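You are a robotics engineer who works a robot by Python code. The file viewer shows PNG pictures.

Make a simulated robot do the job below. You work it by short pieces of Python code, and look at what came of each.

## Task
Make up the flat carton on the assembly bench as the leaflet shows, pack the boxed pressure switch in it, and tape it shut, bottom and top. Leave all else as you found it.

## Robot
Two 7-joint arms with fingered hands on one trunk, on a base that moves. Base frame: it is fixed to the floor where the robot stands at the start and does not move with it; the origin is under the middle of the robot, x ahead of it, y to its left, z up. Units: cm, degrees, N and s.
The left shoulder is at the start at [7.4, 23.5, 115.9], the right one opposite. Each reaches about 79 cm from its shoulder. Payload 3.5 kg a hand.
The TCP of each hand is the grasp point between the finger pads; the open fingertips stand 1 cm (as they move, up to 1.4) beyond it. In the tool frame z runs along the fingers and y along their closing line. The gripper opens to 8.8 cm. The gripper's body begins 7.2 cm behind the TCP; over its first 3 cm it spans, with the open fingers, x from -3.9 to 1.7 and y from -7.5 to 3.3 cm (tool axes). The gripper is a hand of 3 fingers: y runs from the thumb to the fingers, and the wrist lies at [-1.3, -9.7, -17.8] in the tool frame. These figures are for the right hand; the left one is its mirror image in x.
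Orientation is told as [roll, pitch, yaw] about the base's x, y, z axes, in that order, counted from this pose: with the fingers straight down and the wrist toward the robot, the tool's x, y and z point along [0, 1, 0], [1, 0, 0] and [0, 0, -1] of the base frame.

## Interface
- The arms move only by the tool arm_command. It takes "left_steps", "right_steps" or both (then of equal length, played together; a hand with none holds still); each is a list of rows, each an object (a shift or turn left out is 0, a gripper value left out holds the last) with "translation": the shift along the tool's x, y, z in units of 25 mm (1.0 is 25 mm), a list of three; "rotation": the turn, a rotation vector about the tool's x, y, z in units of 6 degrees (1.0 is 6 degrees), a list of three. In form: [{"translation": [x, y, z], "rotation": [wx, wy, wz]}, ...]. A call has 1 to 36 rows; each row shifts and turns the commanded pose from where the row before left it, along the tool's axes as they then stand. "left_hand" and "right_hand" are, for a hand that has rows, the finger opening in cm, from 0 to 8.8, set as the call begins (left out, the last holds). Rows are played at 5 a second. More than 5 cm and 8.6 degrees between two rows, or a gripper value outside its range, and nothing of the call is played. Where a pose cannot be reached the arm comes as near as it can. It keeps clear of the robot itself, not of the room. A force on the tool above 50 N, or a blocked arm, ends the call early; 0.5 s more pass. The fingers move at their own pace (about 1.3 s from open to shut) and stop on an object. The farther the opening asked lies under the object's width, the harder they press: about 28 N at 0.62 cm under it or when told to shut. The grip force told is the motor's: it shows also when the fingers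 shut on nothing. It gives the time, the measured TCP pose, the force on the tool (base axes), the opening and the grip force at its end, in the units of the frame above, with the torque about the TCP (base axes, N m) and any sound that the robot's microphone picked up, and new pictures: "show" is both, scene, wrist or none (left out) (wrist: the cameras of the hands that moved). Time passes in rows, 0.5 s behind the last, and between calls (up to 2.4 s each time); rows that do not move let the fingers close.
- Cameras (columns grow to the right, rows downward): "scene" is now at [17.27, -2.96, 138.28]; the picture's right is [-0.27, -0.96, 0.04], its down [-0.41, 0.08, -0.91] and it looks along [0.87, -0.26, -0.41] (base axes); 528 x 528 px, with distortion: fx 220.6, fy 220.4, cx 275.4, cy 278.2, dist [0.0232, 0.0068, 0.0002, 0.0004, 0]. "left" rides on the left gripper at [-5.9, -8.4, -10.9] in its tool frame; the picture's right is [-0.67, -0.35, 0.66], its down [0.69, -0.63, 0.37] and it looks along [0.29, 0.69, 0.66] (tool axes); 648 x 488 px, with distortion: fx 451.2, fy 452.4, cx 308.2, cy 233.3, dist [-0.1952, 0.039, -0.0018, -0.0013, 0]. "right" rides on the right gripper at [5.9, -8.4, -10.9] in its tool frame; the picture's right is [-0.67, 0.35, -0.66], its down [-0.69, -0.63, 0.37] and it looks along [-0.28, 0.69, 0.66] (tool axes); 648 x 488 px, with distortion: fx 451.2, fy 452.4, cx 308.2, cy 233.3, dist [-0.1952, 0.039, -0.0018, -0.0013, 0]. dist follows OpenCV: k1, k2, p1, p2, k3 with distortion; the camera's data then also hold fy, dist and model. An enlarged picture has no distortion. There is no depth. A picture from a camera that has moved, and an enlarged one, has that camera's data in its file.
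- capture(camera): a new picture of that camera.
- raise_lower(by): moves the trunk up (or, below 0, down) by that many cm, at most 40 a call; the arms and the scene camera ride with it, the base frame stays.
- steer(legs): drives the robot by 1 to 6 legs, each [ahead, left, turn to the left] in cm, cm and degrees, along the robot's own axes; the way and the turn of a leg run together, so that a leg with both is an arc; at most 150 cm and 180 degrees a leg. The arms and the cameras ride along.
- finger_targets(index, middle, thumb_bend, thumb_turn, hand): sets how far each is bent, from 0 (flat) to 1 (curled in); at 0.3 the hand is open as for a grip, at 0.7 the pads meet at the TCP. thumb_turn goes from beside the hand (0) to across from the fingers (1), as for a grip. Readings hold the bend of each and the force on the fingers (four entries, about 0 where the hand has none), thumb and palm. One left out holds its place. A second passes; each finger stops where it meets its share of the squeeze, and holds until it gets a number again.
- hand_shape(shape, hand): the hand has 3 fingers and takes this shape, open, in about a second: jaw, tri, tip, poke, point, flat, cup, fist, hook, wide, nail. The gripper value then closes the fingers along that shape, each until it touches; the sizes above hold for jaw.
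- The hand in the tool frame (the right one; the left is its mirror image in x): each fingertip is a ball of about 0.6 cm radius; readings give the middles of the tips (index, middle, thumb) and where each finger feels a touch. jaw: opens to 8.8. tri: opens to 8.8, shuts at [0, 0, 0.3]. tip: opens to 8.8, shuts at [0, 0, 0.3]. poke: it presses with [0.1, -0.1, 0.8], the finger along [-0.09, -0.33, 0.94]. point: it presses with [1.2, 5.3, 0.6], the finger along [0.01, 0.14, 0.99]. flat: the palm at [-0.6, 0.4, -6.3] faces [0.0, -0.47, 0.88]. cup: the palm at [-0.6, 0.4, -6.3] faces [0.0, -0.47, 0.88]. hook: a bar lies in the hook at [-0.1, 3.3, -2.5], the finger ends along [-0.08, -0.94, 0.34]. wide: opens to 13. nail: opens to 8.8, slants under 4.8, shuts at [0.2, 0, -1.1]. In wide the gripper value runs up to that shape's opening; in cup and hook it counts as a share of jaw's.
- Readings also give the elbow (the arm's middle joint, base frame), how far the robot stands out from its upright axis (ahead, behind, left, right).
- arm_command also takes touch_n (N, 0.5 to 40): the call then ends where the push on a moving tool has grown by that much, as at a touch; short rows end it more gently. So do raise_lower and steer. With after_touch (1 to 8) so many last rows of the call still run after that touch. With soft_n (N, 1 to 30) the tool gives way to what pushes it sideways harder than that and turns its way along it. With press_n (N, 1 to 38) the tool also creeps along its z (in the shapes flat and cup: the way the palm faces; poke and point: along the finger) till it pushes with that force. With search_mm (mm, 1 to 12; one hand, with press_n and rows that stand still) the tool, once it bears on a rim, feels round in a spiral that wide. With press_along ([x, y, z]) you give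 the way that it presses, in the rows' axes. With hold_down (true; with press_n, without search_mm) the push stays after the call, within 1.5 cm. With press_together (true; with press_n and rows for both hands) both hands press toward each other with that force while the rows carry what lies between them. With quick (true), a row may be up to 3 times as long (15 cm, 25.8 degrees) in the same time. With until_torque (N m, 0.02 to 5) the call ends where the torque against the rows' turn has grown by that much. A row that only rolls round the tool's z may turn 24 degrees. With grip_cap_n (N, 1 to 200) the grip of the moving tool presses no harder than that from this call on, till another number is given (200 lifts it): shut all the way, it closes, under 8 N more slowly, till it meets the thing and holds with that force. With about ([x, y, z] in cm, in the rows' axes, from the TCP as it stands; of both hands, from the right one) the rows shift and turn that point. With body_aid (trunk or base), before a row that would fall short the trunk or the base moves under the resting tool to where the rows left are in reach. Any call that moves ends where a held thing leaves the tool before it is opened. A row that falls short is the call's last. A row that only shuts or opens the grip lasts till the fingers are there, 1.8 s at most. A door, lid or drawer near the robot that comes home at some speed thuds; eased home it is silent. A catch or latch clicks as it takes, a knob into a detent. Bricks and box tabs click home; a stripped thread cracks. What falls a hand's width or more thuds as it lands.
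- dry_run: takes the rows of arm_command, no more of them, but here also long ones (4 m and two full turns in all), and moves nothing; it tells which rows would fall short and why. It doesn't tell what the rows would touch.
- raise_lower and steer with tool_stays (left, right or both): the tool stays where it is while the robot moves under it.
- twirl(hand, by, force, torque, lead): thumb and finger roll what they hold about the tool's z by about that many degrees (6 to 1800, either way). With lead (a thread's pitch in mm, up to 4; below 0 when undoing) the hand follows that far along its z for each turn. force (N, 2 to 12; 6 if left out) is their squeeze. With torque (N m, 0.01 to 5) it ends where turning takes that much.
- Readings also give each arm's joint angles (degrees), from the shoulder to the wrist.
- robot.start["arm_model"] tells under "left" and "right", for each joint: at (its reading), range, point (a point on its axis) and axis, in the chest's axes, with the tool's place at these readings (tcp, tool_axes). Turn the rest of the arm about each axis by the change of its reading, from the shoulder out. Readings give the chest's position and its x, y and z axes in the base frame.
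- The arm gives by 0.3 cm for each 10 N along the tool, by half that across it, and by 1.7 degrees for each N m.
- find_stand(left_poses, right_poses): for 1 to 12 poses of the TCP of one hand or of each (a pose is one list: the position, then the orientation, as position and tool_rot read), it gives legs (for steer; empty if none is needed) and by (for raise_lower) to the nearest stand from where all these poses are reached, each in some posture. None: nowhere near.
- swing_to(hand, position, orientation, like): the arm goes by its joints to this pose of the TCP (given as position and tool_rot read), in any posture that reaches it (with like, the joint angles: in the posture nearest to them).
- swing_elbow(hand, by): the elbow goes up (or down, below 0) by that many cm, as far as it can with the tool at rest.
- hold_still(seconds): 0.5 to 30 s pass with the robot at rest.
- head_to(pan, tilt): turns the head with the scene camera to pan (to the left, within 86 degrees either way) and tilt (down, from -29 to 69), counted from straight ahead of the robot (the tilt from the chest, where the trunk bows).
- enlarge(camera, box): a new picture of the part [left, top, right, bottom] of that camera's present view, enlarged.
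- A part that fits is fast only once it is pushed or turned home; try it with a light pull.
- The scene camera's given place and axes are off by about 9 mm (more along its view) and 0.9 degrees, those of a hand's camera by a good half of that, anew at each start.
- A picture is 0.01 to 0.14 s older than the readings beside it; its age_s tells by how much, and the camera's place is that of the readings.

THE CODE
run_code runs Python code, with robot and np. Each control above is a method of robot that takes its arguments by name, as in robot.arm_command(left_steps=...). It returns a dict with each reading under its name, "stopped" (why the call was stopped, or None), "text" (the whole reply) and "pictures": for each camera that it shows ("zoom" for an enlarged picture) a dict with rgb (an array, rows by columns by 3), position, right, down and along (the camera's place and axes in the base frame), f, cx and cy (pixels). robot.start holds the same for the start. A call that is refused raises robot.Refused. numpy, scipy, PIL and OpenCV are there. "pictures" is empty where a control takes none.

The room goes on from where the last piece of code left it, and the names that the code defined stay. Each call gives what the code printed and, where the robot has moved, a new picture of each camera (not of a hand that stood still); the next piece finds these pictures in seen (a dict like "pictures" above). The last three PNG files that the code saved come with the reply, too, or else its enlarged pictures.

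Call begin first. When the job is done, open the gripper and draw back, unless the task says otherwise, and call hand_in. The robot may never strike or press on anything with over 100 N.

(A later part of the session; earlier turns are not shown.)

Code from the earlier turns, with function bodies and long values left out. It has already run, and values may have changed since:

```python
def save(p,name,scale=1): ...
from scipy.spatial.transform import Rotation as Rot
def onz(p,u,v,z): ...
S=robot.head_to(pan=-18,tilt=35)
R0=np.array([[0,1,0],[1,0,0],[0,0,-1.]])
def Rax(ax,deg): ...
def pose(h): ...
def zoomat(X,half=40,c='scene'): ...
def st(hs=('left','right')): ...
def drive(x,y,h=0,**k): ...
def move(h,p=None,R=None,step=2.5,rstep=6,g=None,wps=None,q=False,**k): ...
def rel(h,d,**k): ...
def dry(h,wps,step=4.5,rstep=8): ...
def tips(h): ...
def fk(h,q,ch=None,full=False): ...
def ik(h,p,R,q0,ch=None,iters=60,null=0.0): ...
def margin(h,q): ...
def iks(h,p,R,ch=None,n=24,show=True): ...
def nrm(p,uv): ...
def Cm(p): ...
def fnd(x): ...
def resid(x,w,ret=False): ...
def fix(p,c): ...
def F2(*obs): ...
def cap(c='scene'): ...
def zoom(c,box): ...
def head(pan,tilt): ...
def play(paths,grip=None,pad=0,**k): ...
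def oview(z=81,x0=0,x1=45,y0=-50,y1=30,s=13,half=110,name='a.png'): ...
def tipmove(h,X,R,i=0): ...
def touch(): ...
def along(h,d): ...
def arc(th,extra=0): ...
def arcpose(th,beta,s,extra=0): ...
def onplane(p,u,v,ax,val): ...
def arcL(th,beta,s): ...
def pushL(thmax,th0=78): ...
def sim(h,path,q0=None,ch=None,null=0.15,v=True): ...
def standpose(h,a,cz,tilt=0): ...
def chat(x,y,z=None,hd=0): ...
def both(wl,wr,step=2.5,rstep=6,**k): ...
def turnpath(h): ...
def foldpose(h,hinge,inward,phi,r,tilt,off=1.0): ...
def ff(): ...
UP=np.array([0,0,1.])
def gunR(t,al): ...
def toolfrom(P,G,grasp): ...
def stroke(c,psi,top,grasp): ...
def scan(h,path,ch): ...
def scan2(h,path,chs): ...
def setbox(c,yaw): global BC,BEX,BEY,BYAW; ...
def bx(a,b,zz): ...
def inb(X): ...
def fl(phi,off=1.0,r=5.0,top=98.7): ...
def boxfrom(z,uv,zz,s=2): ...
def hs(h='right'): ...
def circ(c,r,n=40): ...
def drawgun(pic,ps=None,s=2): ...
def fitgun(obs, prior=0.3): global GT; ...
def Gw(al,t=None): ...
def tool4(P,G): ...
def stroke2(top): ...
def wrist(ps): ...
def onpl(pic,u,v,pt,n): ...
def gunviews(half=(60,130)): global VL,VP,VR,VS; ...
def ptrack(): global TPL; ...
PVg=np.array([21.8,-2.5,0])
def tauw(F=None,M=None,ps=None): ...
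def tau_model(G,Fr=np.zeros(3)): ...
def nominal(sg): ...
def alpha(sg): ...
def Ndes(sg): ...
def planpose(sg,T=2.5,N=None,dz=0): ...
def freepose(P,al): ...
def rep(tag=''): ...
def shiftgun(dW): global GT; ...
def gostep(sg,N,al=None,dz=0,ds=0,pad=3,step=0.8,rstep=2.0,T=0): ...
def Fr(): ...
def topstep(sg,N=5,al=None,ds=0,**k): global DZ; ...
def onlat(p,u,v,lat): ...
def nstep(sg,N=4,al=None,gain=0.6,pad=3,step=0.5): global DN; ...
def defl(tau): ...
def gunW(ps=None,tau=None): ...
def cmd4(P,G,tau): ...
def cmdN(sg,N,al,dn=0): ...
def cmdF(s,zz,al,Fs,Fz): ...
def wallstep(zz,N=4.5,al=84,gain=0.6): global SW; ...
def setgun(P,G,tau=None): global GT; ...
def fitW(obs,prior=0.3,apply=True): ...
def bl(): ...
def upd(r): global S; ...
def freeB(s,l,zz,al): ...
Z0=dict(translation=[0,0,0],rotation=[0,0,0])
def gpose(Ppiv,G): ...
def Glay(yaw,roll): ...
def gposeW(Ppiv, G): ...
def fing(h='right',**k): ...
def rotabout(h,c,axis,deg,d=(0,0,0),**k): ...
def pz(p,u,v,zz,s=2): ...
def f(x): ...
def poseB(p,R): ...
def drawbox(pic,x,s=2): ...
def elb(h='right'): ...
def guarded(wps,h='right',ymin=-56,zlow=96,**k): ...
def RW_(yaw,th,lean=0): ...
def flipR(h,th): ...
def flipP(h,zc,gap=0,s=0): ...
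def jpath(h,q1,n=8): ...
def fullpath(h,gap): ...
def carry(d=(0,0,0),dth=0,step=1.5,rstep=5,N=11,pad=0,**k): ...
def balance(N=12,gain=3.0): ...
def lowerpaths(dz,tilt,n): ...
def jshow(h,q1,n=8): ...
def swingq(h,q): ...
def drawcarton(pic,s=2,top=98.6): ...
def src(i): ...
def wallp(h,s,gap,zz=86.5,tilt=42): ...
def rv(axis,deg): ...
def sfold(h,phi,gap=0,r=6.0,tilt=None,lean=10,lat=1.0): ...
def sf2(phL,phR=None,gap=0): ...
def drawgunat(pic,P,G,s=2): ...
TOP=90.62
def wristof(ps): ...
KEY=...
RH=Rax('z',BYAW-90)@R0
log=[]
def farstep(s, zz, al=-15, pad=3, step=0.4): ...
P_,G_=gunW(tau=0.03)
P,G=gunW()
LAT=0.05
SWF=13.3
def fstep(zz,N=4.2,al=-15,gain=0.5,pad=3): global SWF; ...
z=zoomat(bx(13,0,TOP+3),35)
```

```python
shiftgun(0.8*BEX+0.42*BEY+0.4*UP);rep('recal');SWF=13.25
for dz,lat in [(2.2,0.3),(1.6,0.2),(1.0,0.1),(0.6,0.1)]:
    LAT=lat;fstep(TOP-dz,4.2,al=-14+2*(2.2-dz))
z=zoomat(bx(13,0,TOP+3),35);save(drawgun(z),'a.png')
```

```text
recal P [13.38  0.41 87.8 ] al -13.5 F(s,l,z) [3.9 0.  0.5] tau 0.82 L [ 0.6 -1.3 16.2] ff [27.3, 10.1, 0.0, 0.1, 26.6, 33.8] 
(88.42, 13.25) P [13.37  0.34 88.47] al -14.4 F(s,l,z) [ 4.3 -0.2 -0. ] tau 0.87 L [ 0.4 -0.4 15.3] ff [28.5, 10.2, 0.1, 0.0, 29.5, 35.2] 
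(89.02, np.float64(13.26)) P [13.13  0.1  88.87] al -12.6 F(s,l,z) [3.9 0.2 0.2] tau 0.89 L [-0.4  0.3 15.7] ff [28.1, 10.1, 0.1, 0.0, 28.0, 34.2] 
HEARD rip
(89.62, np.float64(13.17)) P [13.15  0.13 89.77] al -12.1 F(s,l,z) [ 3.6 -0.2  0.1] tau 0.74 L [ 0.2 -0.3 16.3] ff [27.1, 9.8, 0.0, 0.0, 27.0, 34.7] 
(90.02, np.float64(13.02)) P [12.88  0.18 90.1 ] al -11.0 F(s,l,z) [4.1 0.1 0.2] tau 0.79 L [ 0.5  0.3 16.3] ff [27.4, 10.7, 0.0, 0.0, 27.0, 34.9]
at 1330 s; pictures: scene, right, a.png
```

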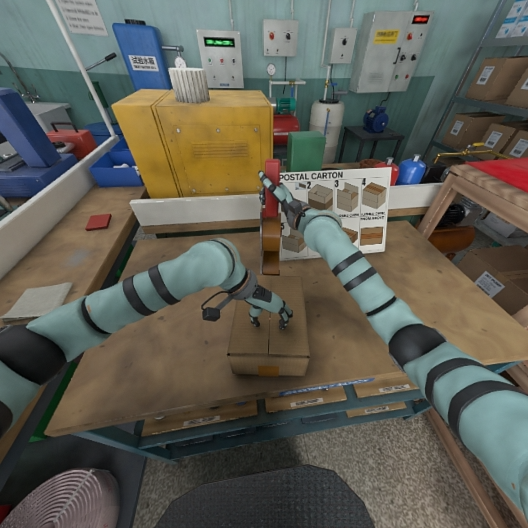

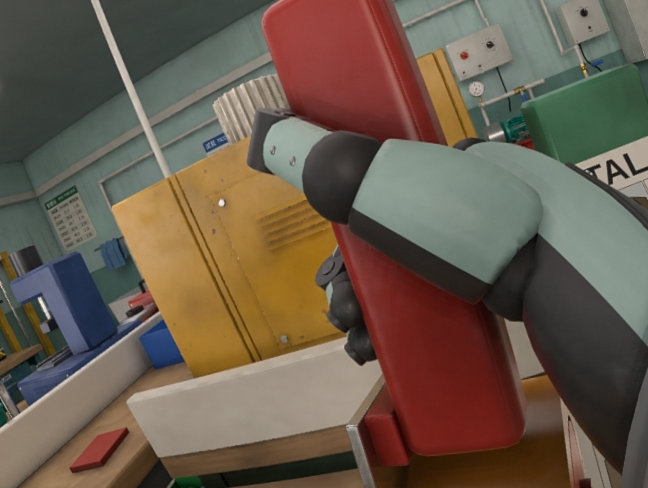

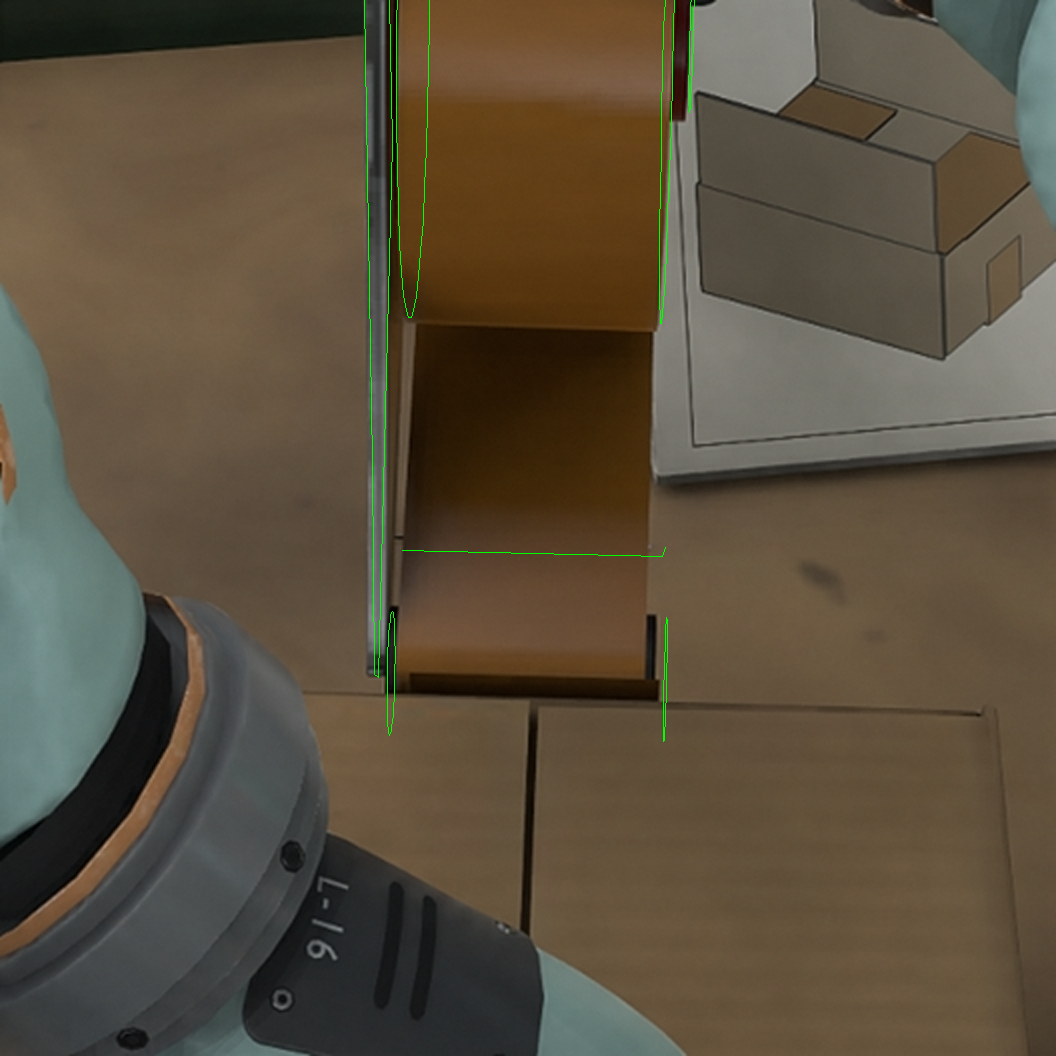

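```python
shiftgun(0.37*BEX-0.25*UP+0.1*BEY);rep('recal')
def cornerP(th,side=1):
    # roller centre and normal; th = angle of the normal from vertical
    a=np.radians(th);c=(12.05,TOP-0.42) if th>37 else (11.5,TOP)
    n=side*np.sin(a)*BEX+np.cos(a)*UP
    return bx(side*c[0],LAT,c[1])+1.2*n,n
DN=0
def pstep(P,n,N,al,gain=0.6,pad=3,step=0.45,tag=''):
    global DN
    G=Gw(al);p,R=cmd4(P+n*DN,G,tau_model(G,N*n))
    move('right',p,R,step=step,rstep=2.0,q=True,pad=pad);rep(tag)
    r=G@PVg;r/=np.linalg.norm(r);c=0.05+0.55*(1-(r@n)**2)
    F=Fr();Nm=np.hypot(F[0],F[2])
    DN+=np.clip(gain*c*(Nm-N),-0.25,0.35);print('   N %.1f ang %.0f (nom %.0f) DN %.2f'%(Nm,np.degrees(np.arctan2(F[0],F[2])),np.degrees(np.arctan2(n@BEX,n[2])),DN))
    return Nm
LAT=0.05
for th,al in [(85,-8),(70,-3),(55,3),(42,9)]:
    if pstep(*cornerP(th),4.0,al,tag=th)>9: break
z=zoomat(bx(12,0,TOP+3),35);save(drawgun(z),'a.png')
```

```text
recal P [13.25  0.28 89.88] al -9.9 F(s,l,z) [4.1 0.1 0.2] tau 0.79 L [ 0.5  0.3 16.3] ff [27.4, 10.7, 0.0, 0.0, 27.0, 34.9] 
85 P [13.18  0.17 90.37] al -8.0 F(s,l,z) [4.4 0.  0. ] tau 0.81 L [-0.8  1.  15.7] ff [28.5, 10.6, 0.0, 0.0, 29.7, 36.5] 
   N 4.4 ang 89 (nom 85) DN 0.12
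70 P [13.25 -0.15 90.63] al -3.3 F(s,l,z) [3.2 0.2 2.7] tau 0.66 L [-0.1 -0.2 17. ] ff [29.0, 10.2, 0.1, 0.0, 29.9, 37.7] 
   N 4.2 ang 50 (nom 70) DN 0.18
HEARD rip
55 P [12.82  0.1  91.19] al 2.0 F(s,l,z) [ 2.6 -0.2  3.6] tau 0.41 L [-0.1 -0.5 16.5] ff [28.7, 11.0, 0.1, 0.1, 28.1, 38.7] 
   N 4.5 ang 36 (nom 55) DN 0.29
42 P [12.7  -0.04 91.17] al 8.2 F(s,l,z) [ 1.9 -0.1  5.4] tau 0.34 L [ 0.2 -1.5 16.4] ff [29.4, 11.1, 0.1, 0.0, 28.5, 39.8] 
   N 5.7 ang 20 (nom 42) DN 0.62
at 1337 s; pictures: scene, right, a.png
```

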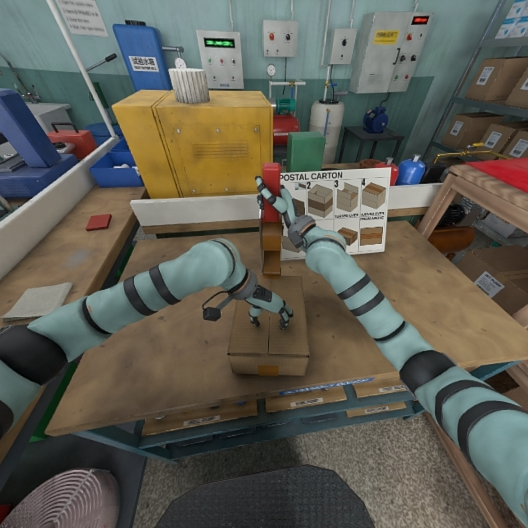

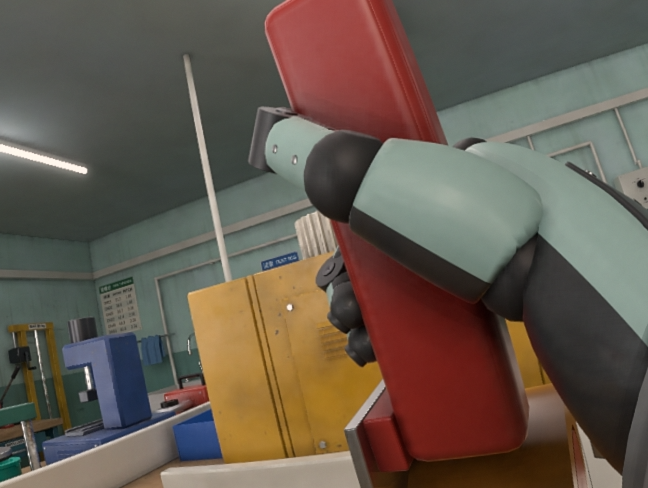

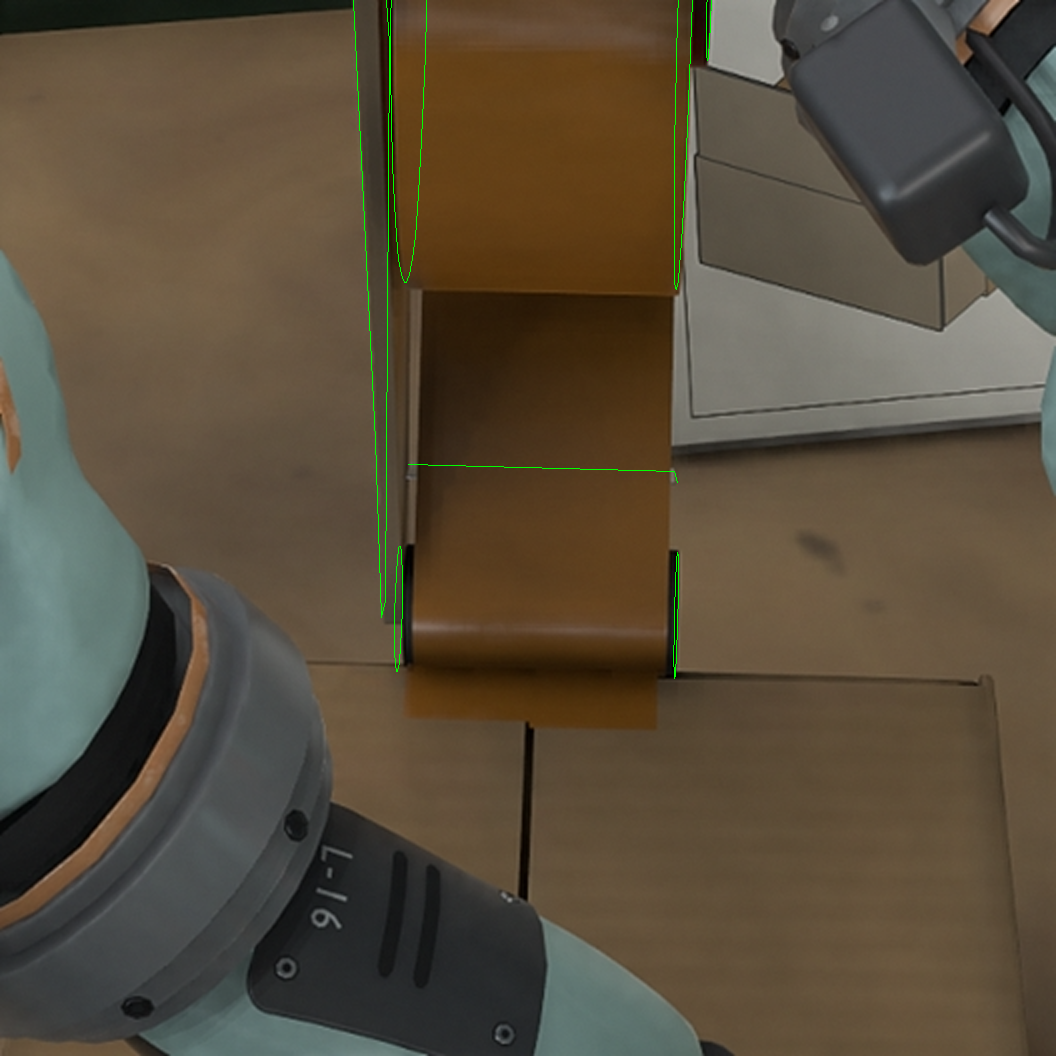

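```python
shiftgun(-0.24*BEX+0.18*UP-0.08*BEY);rep('recal')
def cornerB(th,side=1):
    a=np.radians(th);n=side*np.sin(a)*BEX+np.cos(a)*UP
    return bx(side*11.5,LAT,TOP)+1.2*n,n
DN=0.05;LAT=0.1
for th,al in [(40,13),(26,17),(12,21),(0,24)]:
    if pstep(*cornerB(th),4.5,al,tag=th,gain=0.5)>12: break
z=zoomat(bx(11,0,TOP+3),35);save(drawgun(z),'a.png')
```

```text
recal P [12.47 -0.12 91.34] al 7.6 F(s,l,z) [ 1.9 -0.1  5.4] tau 0.34 L [ 0.2 -1.5 16.4] ff [29.4, 11.1, 0.1, 0.0, 28.5, 39.8] 
40 P [12.4   0.02 91.56] al 13.0 F(s,l,z) [ 2.5 -0.   2.4] tau 0.42 L [ 0.2 -0.8 16.1] ff [28.7, 10.9, 0.0, 0.0, 28.5, 39.0] 
   N 3.4 ang 47 (nom 40) DN -0.13
26 P [12.1   0.24 91.78] al 17.6 F(s,l,z) [ 2.5 -0.5  3.5] tau 0.48 L [ 0.1 -0.7 16.1] ff [28.8, 10.6, 0.0, 0.1, 28.2, 38.6] 
   N 4.3 ang 36 (nom 26) DN -0.16
12 P [12.24  0.06 91.71] al 22.3 F(s,l,z) [ 1.9 -0.2  3.3] tau 0.47 L [ 0.1  2.1 15.4] ff [29.2, 10.8, 0.1, 0.0, 28.7, 39.6] 
   N 3.8 ang 30 (nom 12) DN -0.21
0 P [12.01  0.11 91.87] al 25.4 F(s,l,z) [ 1.8 -0.1  3.7] tau 0.42 L [-0.5  0.1 15.6] ff [28.9, 10.5, 0.0, 0.0, 28.7, 39.5] 
   N 4.1 ang 26 (nom 0) DN -0.23
at 1345 s; pictures: scene, right, a.png
```

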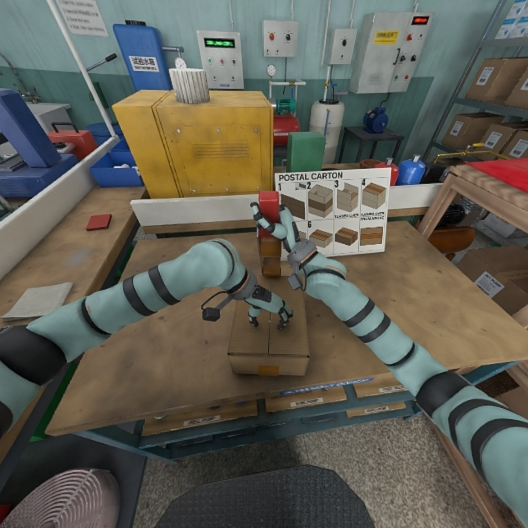

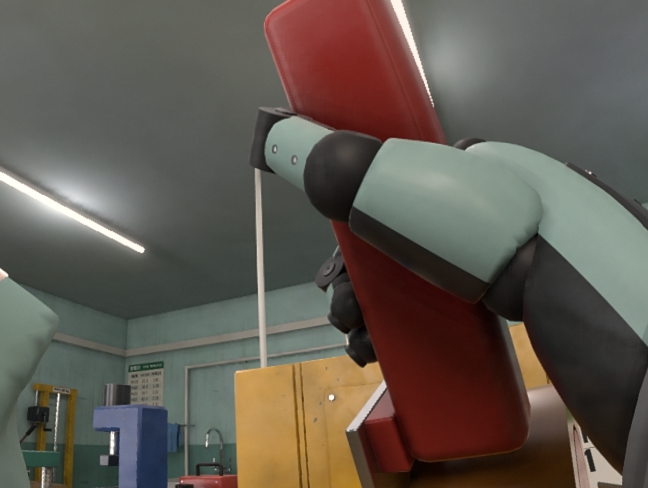

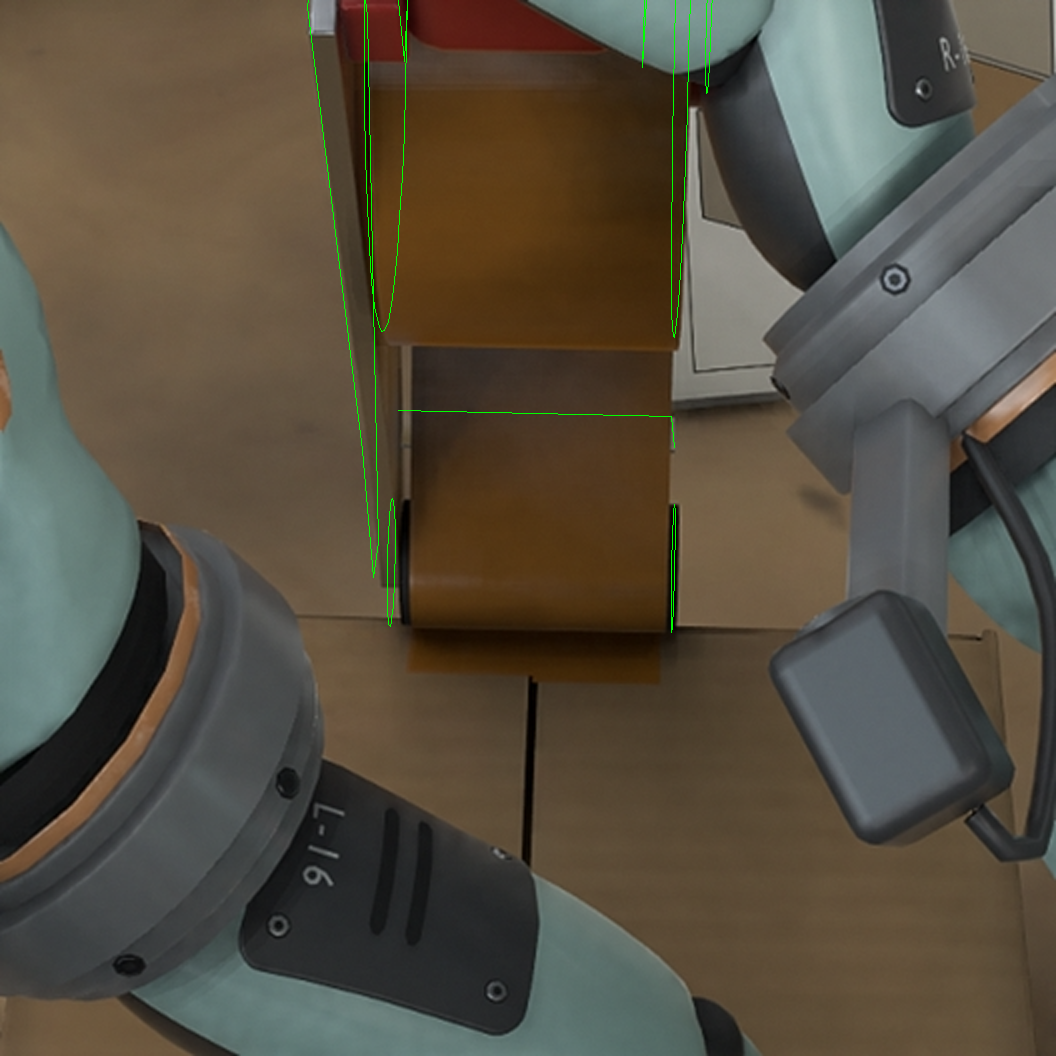

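```python
shiftgun(-0.12*UP-0.15*BEY);LAT=0.05;DN=-0.05
def tstep(s,N=5,al=24,**k): return pstep(bx(s,LAT,TOP+1.2),UP,N,al,tag=('s',s),**k)
for s in [11.0,10.4,9.6,8.7,7.8]:
    if tstep(s,5,24,step=0.5)>12: break
z=zoomat(bx(6,0,TOP+3),45);save(drawgun(z),'a.png')
```

```text
('s', 11.0) P [11.11 -0.07 92.  ] al 24.6 F(s,l,z) [0.3 0.  5.8] tau 0.22 L [-0.2  2.5 16.3] ff [30.6, 12.1, 0.0, 0.0, 28.8, 42.0] 
   N 5.8 ang 3 (nom 0) DN -0.00
('s', 10.4) P [10.82 -0.05 91.84] al 25.4 F(s,l,z) [0.8 0.2 7.5] tau 0.27 L [ 0.8 -1.2 15.8] ff [29.9, 11.3, 0.0, 0.0, 28.8, 40.9] 
   N 7.5 ang 6 (nom 0) DN 0.15
('s', 9.6) P [ 9.99  0.13 92.04] al 24.6 F(s,l,z) [ 0.4 -0.2  5.3] tau 0.17 L [ 0.7 -3.5 15.3] ff [31.9, 11.2, 0.0, 0.1, 31.0, 44.0] 
   N 5.4 ang 4 (nom 0) DN 0.17
HEARD rip
('s', 8.7) P [ 8.78  0.25 92.05] al 24.4 F(s,l,z) [0.2 0.  5.3] tau 0.17 L [ 0.5  0.4 15.8] ff [32.1, 11.3, 0.1, 0.0, 31.1, 44.1] 
   N 5.3 ang 3 (nom 0) DN 0.18
('s', 7.8) P [ 7.9  -0.11 91.92] al 24.5 F(s,l,z) [0.5 0.3 5.1] tau 0.17 L [-0.2  0.3 15.4] ff [32.4, 11.6, 0.0, 0.0, 30.9, 43.9] 
   N 5.1 ang 6 (nom 0) DN 0.19
at 1353 s; pictures: scene, right, left, a.png
```

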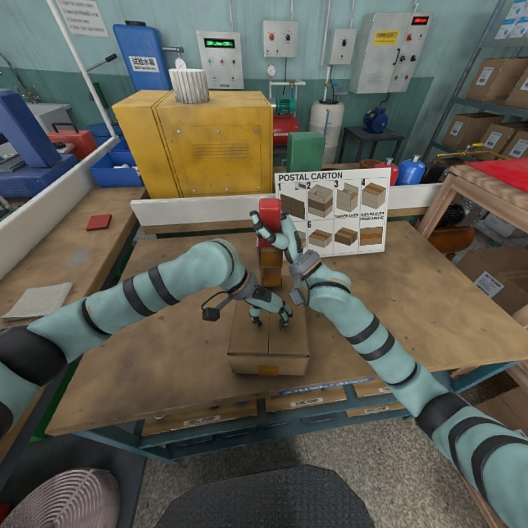

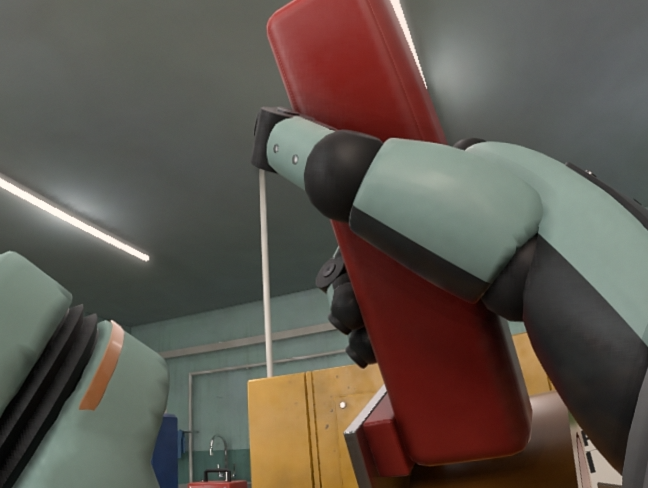

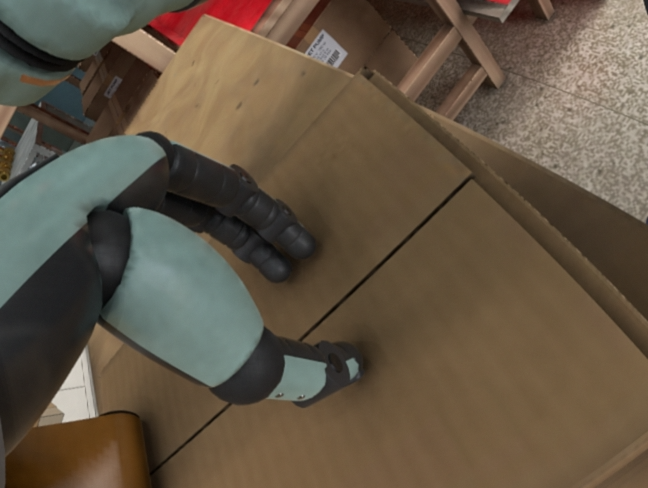

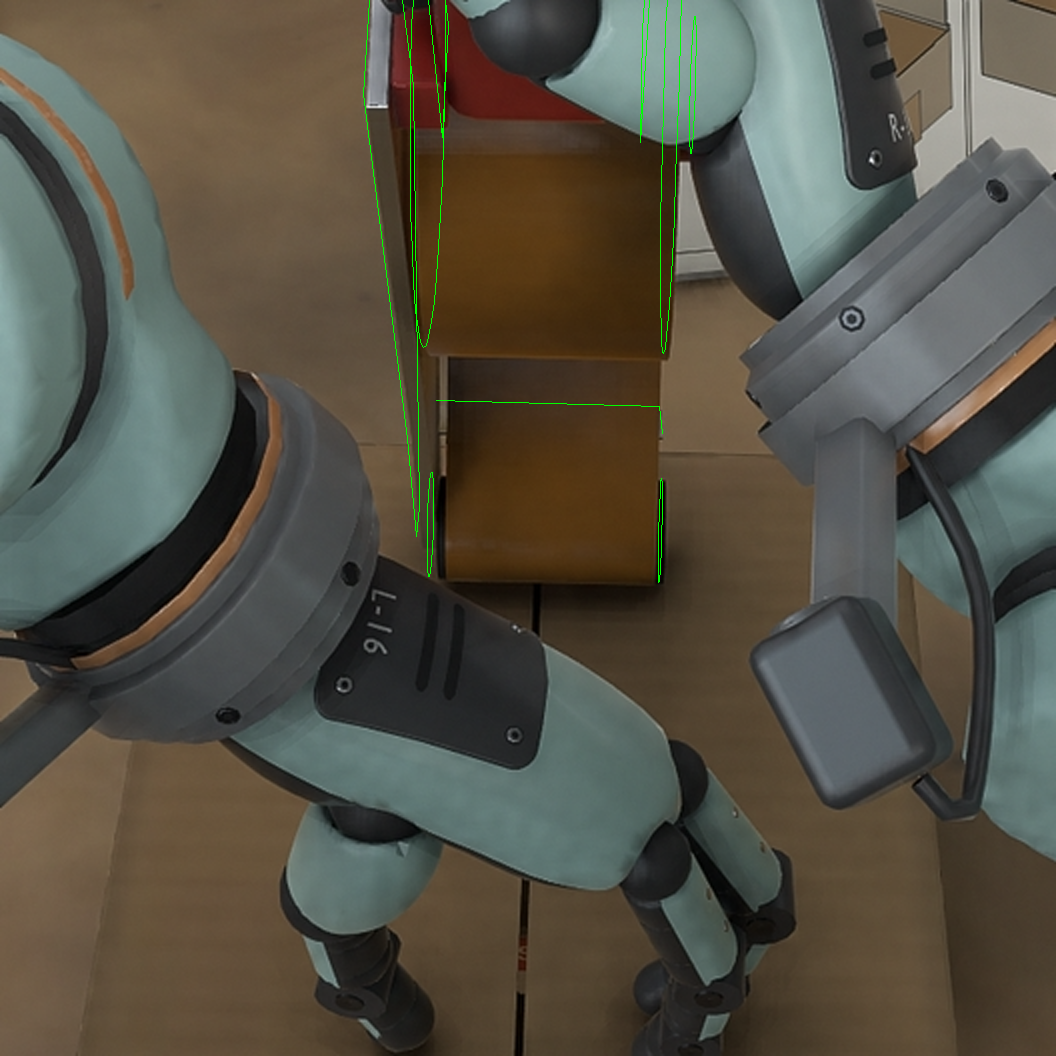

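```python
shiftgun(-0.2*BEY);LAT=0.1
for s,N in [(7.2,6.5),(6.7,8)]:
    tstep(s,N,24,step=0.5)
rel('left',[0,0,0.4],step=0.2,pad=2,q=True);rep()
rel('left',[0,0,0.8],step=0.3,pad=2,q=True);rep();st('left')
save(zoomat(bx(-2,0,TOP),70),'b.png',2)
```

```text
HEARD rip
('s', 7.2) P [ 7.23  0.07 92.08] al 23.6 F(s,l,z) [ 0.4 -0.   4.1] tau 0.09 L [ 0.6 -2.7 15.2] ff [31.6, 11.3, 0.0, 0.1, 30.0, 43.5] 
   N 4.1 ang 6 (nom 0) DN 0.05
('s', 6.7) P [ 6.77  0.14 92.04] al 24.0 F(s,l,z) [0.4 0.4 6.7] tau 0.26 L [ 0.8 -3.1 15.9] ff [30.5, 11.4, 0.1, 0.0, 29.4, 42.4] 
   N 6.7 ang 3 (nom 0) DN -0.03
 P [ 6.88  0.09 92.09] al 24.3 F(s,l,z) [ 0.1 -0.7  7.8] tau 0.29 L [0.8 0.1 5.9] ff [31.9, 11.1, 0.1, 0.0, 31.2, 43.7] 
 P [ 7.06  0.06 92.15] al 24.7 F(s,l,z) [ 0.2 -0.3  8.2] tau 0.38 L [-0.2 -0.1  0.1] ff [31.9, 11.2, 0.1, 0.0, 30.9, 43.1] 
left p [10.88 12.19 92.01] rpy [  0.2   0.1 -98.9] F [0.48 0.15 0.1 ] M [ 0.01  0.02 -0.02] w 4.4 gf 0.1 elb [  2.  47. 105.]
at 1358 s; pictures: scene, right, left, b.png
```

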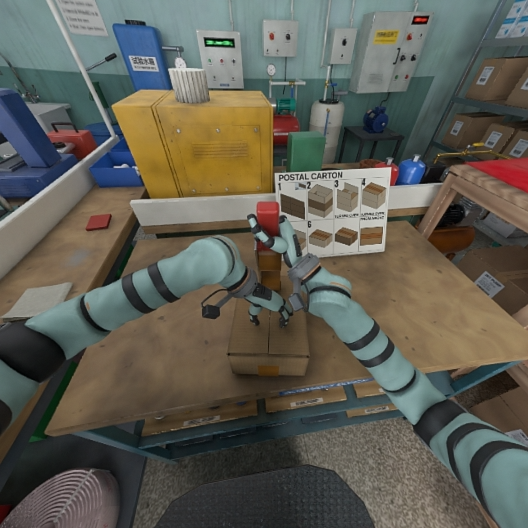

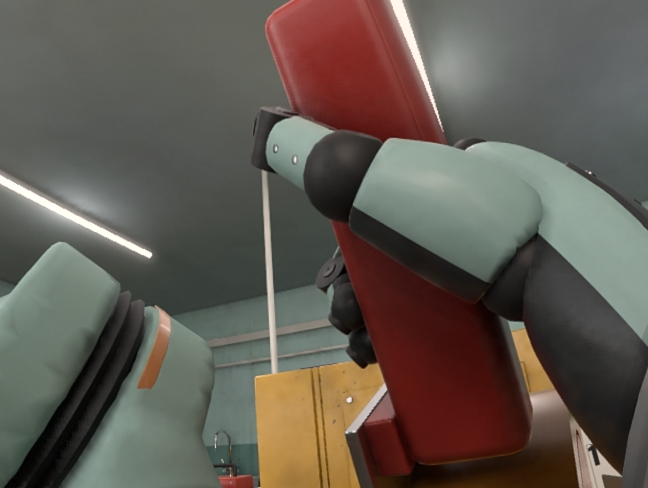

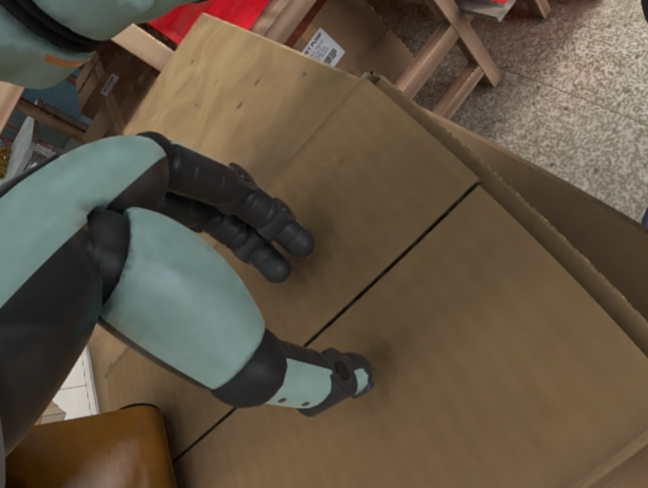

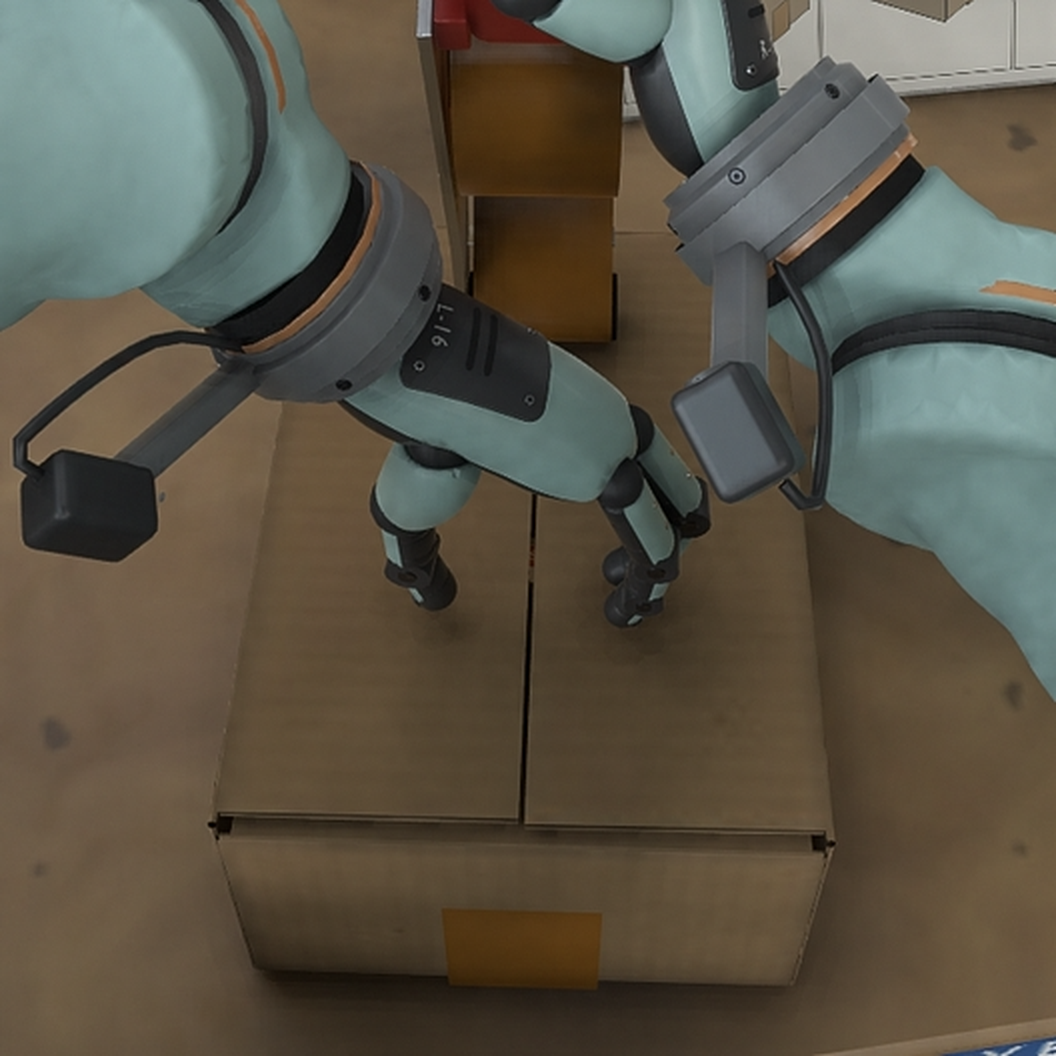

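```python
RH2=Rot.from_rotvec(np.radians(-25)*BEX).as_matrix()@RH
move('left',wps=[(bx(-5.5,1,TOP+2.1),RH),(bx(-6,7,TOP+2.7),RH)],q=True)
move('left',bx(-7,6.6,TOP+2.4),RH2,g=0.3,pad=2);print(inb(tips('left')));rep()
drive(-47,21,tool_stays='both');rep();st()
print(S['right_joint angles'],S['left_joint angles'])
wps=[tool4(bx(s,0,zz),Gw(al)) for s,zz,al in KEY[5:]]
dry('right',wps)
z=zoomat(bx(0,0,TOP),55);save(drawgun(z),'b.png')
```

```text
left p [ 9.8  18.95 93.13] rpy [  0.1 -25.1 -98.8] F [ 0.1   0.28 -0.3 ] M [-0.02  0.04 -0.03] w 0.61 gf 2.0 elb [-5. 56. 99.]
[[-7.46  5.66 93.17]
 [-6.14  5.65 93.24]
 [-7.04  7.25 92.43]]
 P [ 6.84  0.09 92.08] al 24.2 F(s,l,z) [-0.2 -0.3  8.2] tau 0.26 L [0.2 0.3 0.1] ff [30.4, 11.0, 0.1, 0.0, 28.6, 41.7] 
base [-46.77  21.09  -0.3 ] None
 P [ 6.98  0.17 92.1 ] al 24.3 F(s,l,z) [-0.5  0.2  9.3] tau 0.29 L [-0.  -0.7 -0.6] ff [31.5, 11.7, 0.0, 0.0, 28.6, 41.2] 
left p [10.15 18.98 93.11] rpy [  0.  -25.1 -98.5] F [-0.13 -0.69 -0.6 ] M [ 0.03 -0.02  0.01] w 0.21 gf 0.0 elb [-13.  48. 104.]
right p [ 18.57  15.9  112.71] rpy [ 91.4 -56.3 -24.9] F [-0.44  0.26  4.9 ] M [-0.13 -0.19 -0.01] w 4.05 gf 56.4 elb [-17. -14. 101.]
[54.7, 34.2, -36.8, 78.1, 34.0, 25.6, 49.0] [68.1, 20.8, -36.2, 51.5, 133.4, -87.3, -48.9]
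every row is in reach
right fingertips at the last pose, as now bent (base frame): [[183.3, -29.8, 102.1], [184.3, -29.6, 101.4], [179.9, -30.0, 106.5]]
at 1365 s; pictures: scene, left, b.png
```

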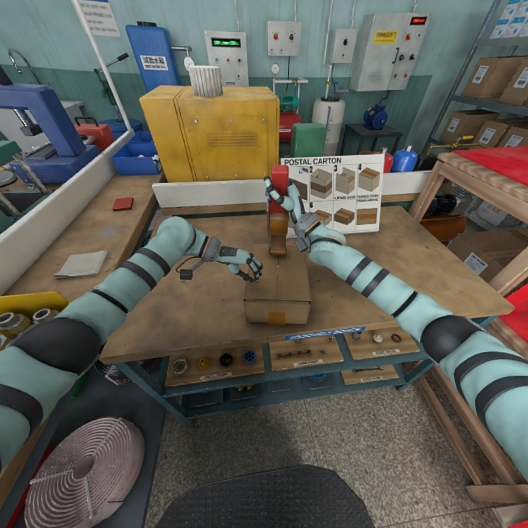

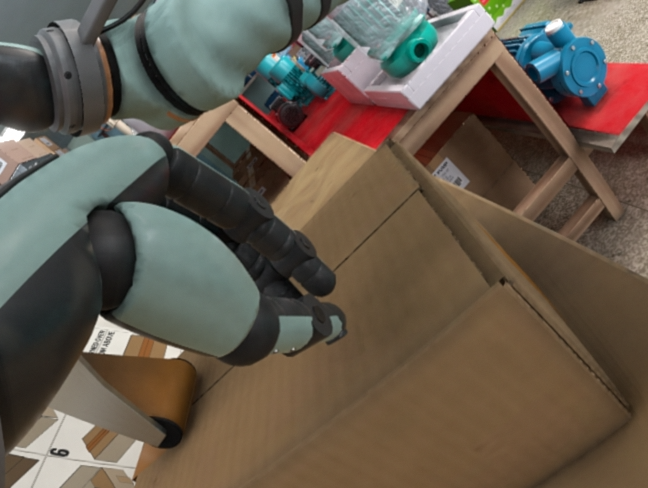

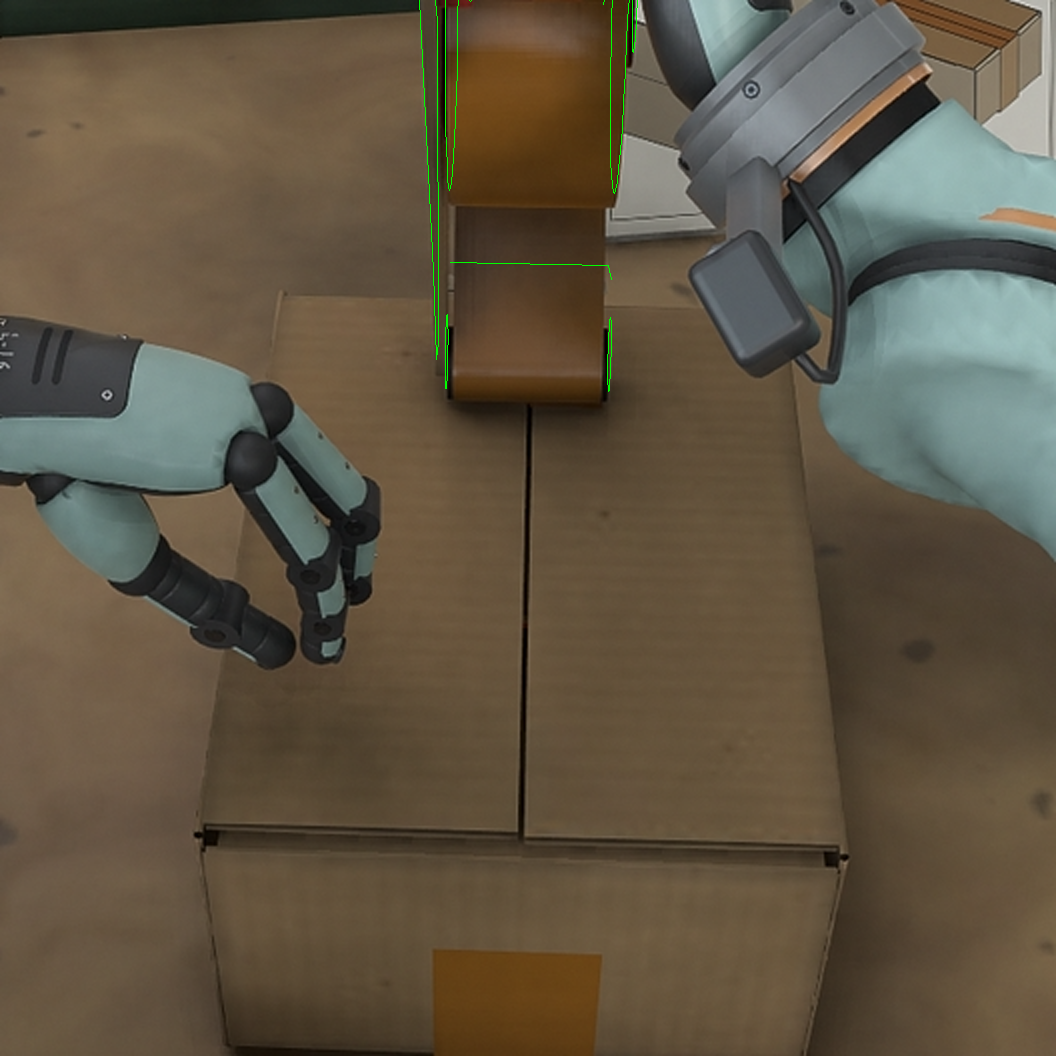

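```python
for uv in [(521,835),(529,406)]: print(uv,inb(onz(z,uv[0]/2,uv[1]/2,TOP)))
move('left',bx(-7,6.6,TOP+1.3),RH2,q=True,step=0.5)
upd(robot.arm_command(left_steps=[Z0]*7,press_n=15,press_along=along('left',[0,0,-1]),hold_down=True));rep();print(inb(tips('left')))
LAT=0.12;DN=0.05
for s in [5.6,4.4,3.2,2.0,0.8,-0.4]:
    if tstep(s,5.5,np.interp(s,[-1,6],[28,24]),step=0.5,pad=2)>13: break
z=zoomat(bx(-2,0,TOP),55);save(drawgun(z),'b.png')
```

```text
(521, 835) [-11.81   0.07  90.62]
(529, 406) [ 6.04  0.06 90.62]
 P [ 6.46 -0.06 91.89] al 23.0 F(s,l,z) [0.4 0.1 5.6] tau 0.14 L [ 0.4  3.8 12.1] ff [31.2, 11.0, 0.1, 0.0, 29.4, 41.9] 
[[-7.73  5.9  91.63]
 [-6.34  6.04 91.7 ]
 [-7.28  7.08 91.26]]
HEARD rip
('s', 5.6) P [ 5.8   0.27 92.07] al 24.5 F(s,l,z) [ 0.8 -0.1  4.6] tau 0.12 L [ 0.7 -0.5 15.9] ff [30.8, 10.8, 0.0, 0.0, 29.3, 42.5] 
   N 4.6 ang 9 (nom 0) DN -0.00
('s', 4.4) P [ 4.8   0.01 92.02] al 26.5 F(s,l,z) [ 0.4 -0.4  7.4] tau 0.33 L [ 0.9 -0.8 17.5] ff [30.5, 11.2, 0.0, 0.1, 28.7, 40.8] 
   N 7.4 ang 3 (nom 0) DN 0.12
HEARD rip
('s', 3.2) P [ 3.59  0.3  92.14] al 26.5 F(s,l,z) [ 0.7 -0.1  6.4] tau 0.33 L [ 1.9 -0.7 15.5] ff [31.4, 10.3, 0.0, 0.1, 30.7, 41.7] 
   N 6.4 ang 6 (nom 0) DN 0.18
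('s', 2.0) P [ 2.35 -0.09 92.03] al 27.1 F(s,l,z) [0.2 0.4 6.2] tau 0.31 L [ 1.4 -0.3 14.9] ff [31.1, 10.9, 0.1, 0.0, 29.1, 40.4] 
   N 6.3 ang 1 (nom 0) DN 0.23
HEARD rip
('s', 0.8) P [ 1.17  0.2  92.11] al 27.7 F(s,l,z) [ 0.3 -0.3  6.2] tau 0.29 L [ 0.4 -0.6 14.3] ff [30.6, 10.6, 0.0, 0.0, 29.3, 40.6] 
   N 6.2 ang 3 (nom 0) DN 0.28
HEARD rip
('s', -0.4) P [-0.69  0.06 92.  ] al 27.9 F(s,l,z) [-0.3  0.2  5.5] tau 0.09 L [-0.  -0.9 14.8] ff [31.2, 11.1, 0.1, 0.0, 28.4, 41.8] 
   N 5.5 ang -3 (nom 0) DN 0.28
at 1377 s; pictures: scene, right, left, b.png
```

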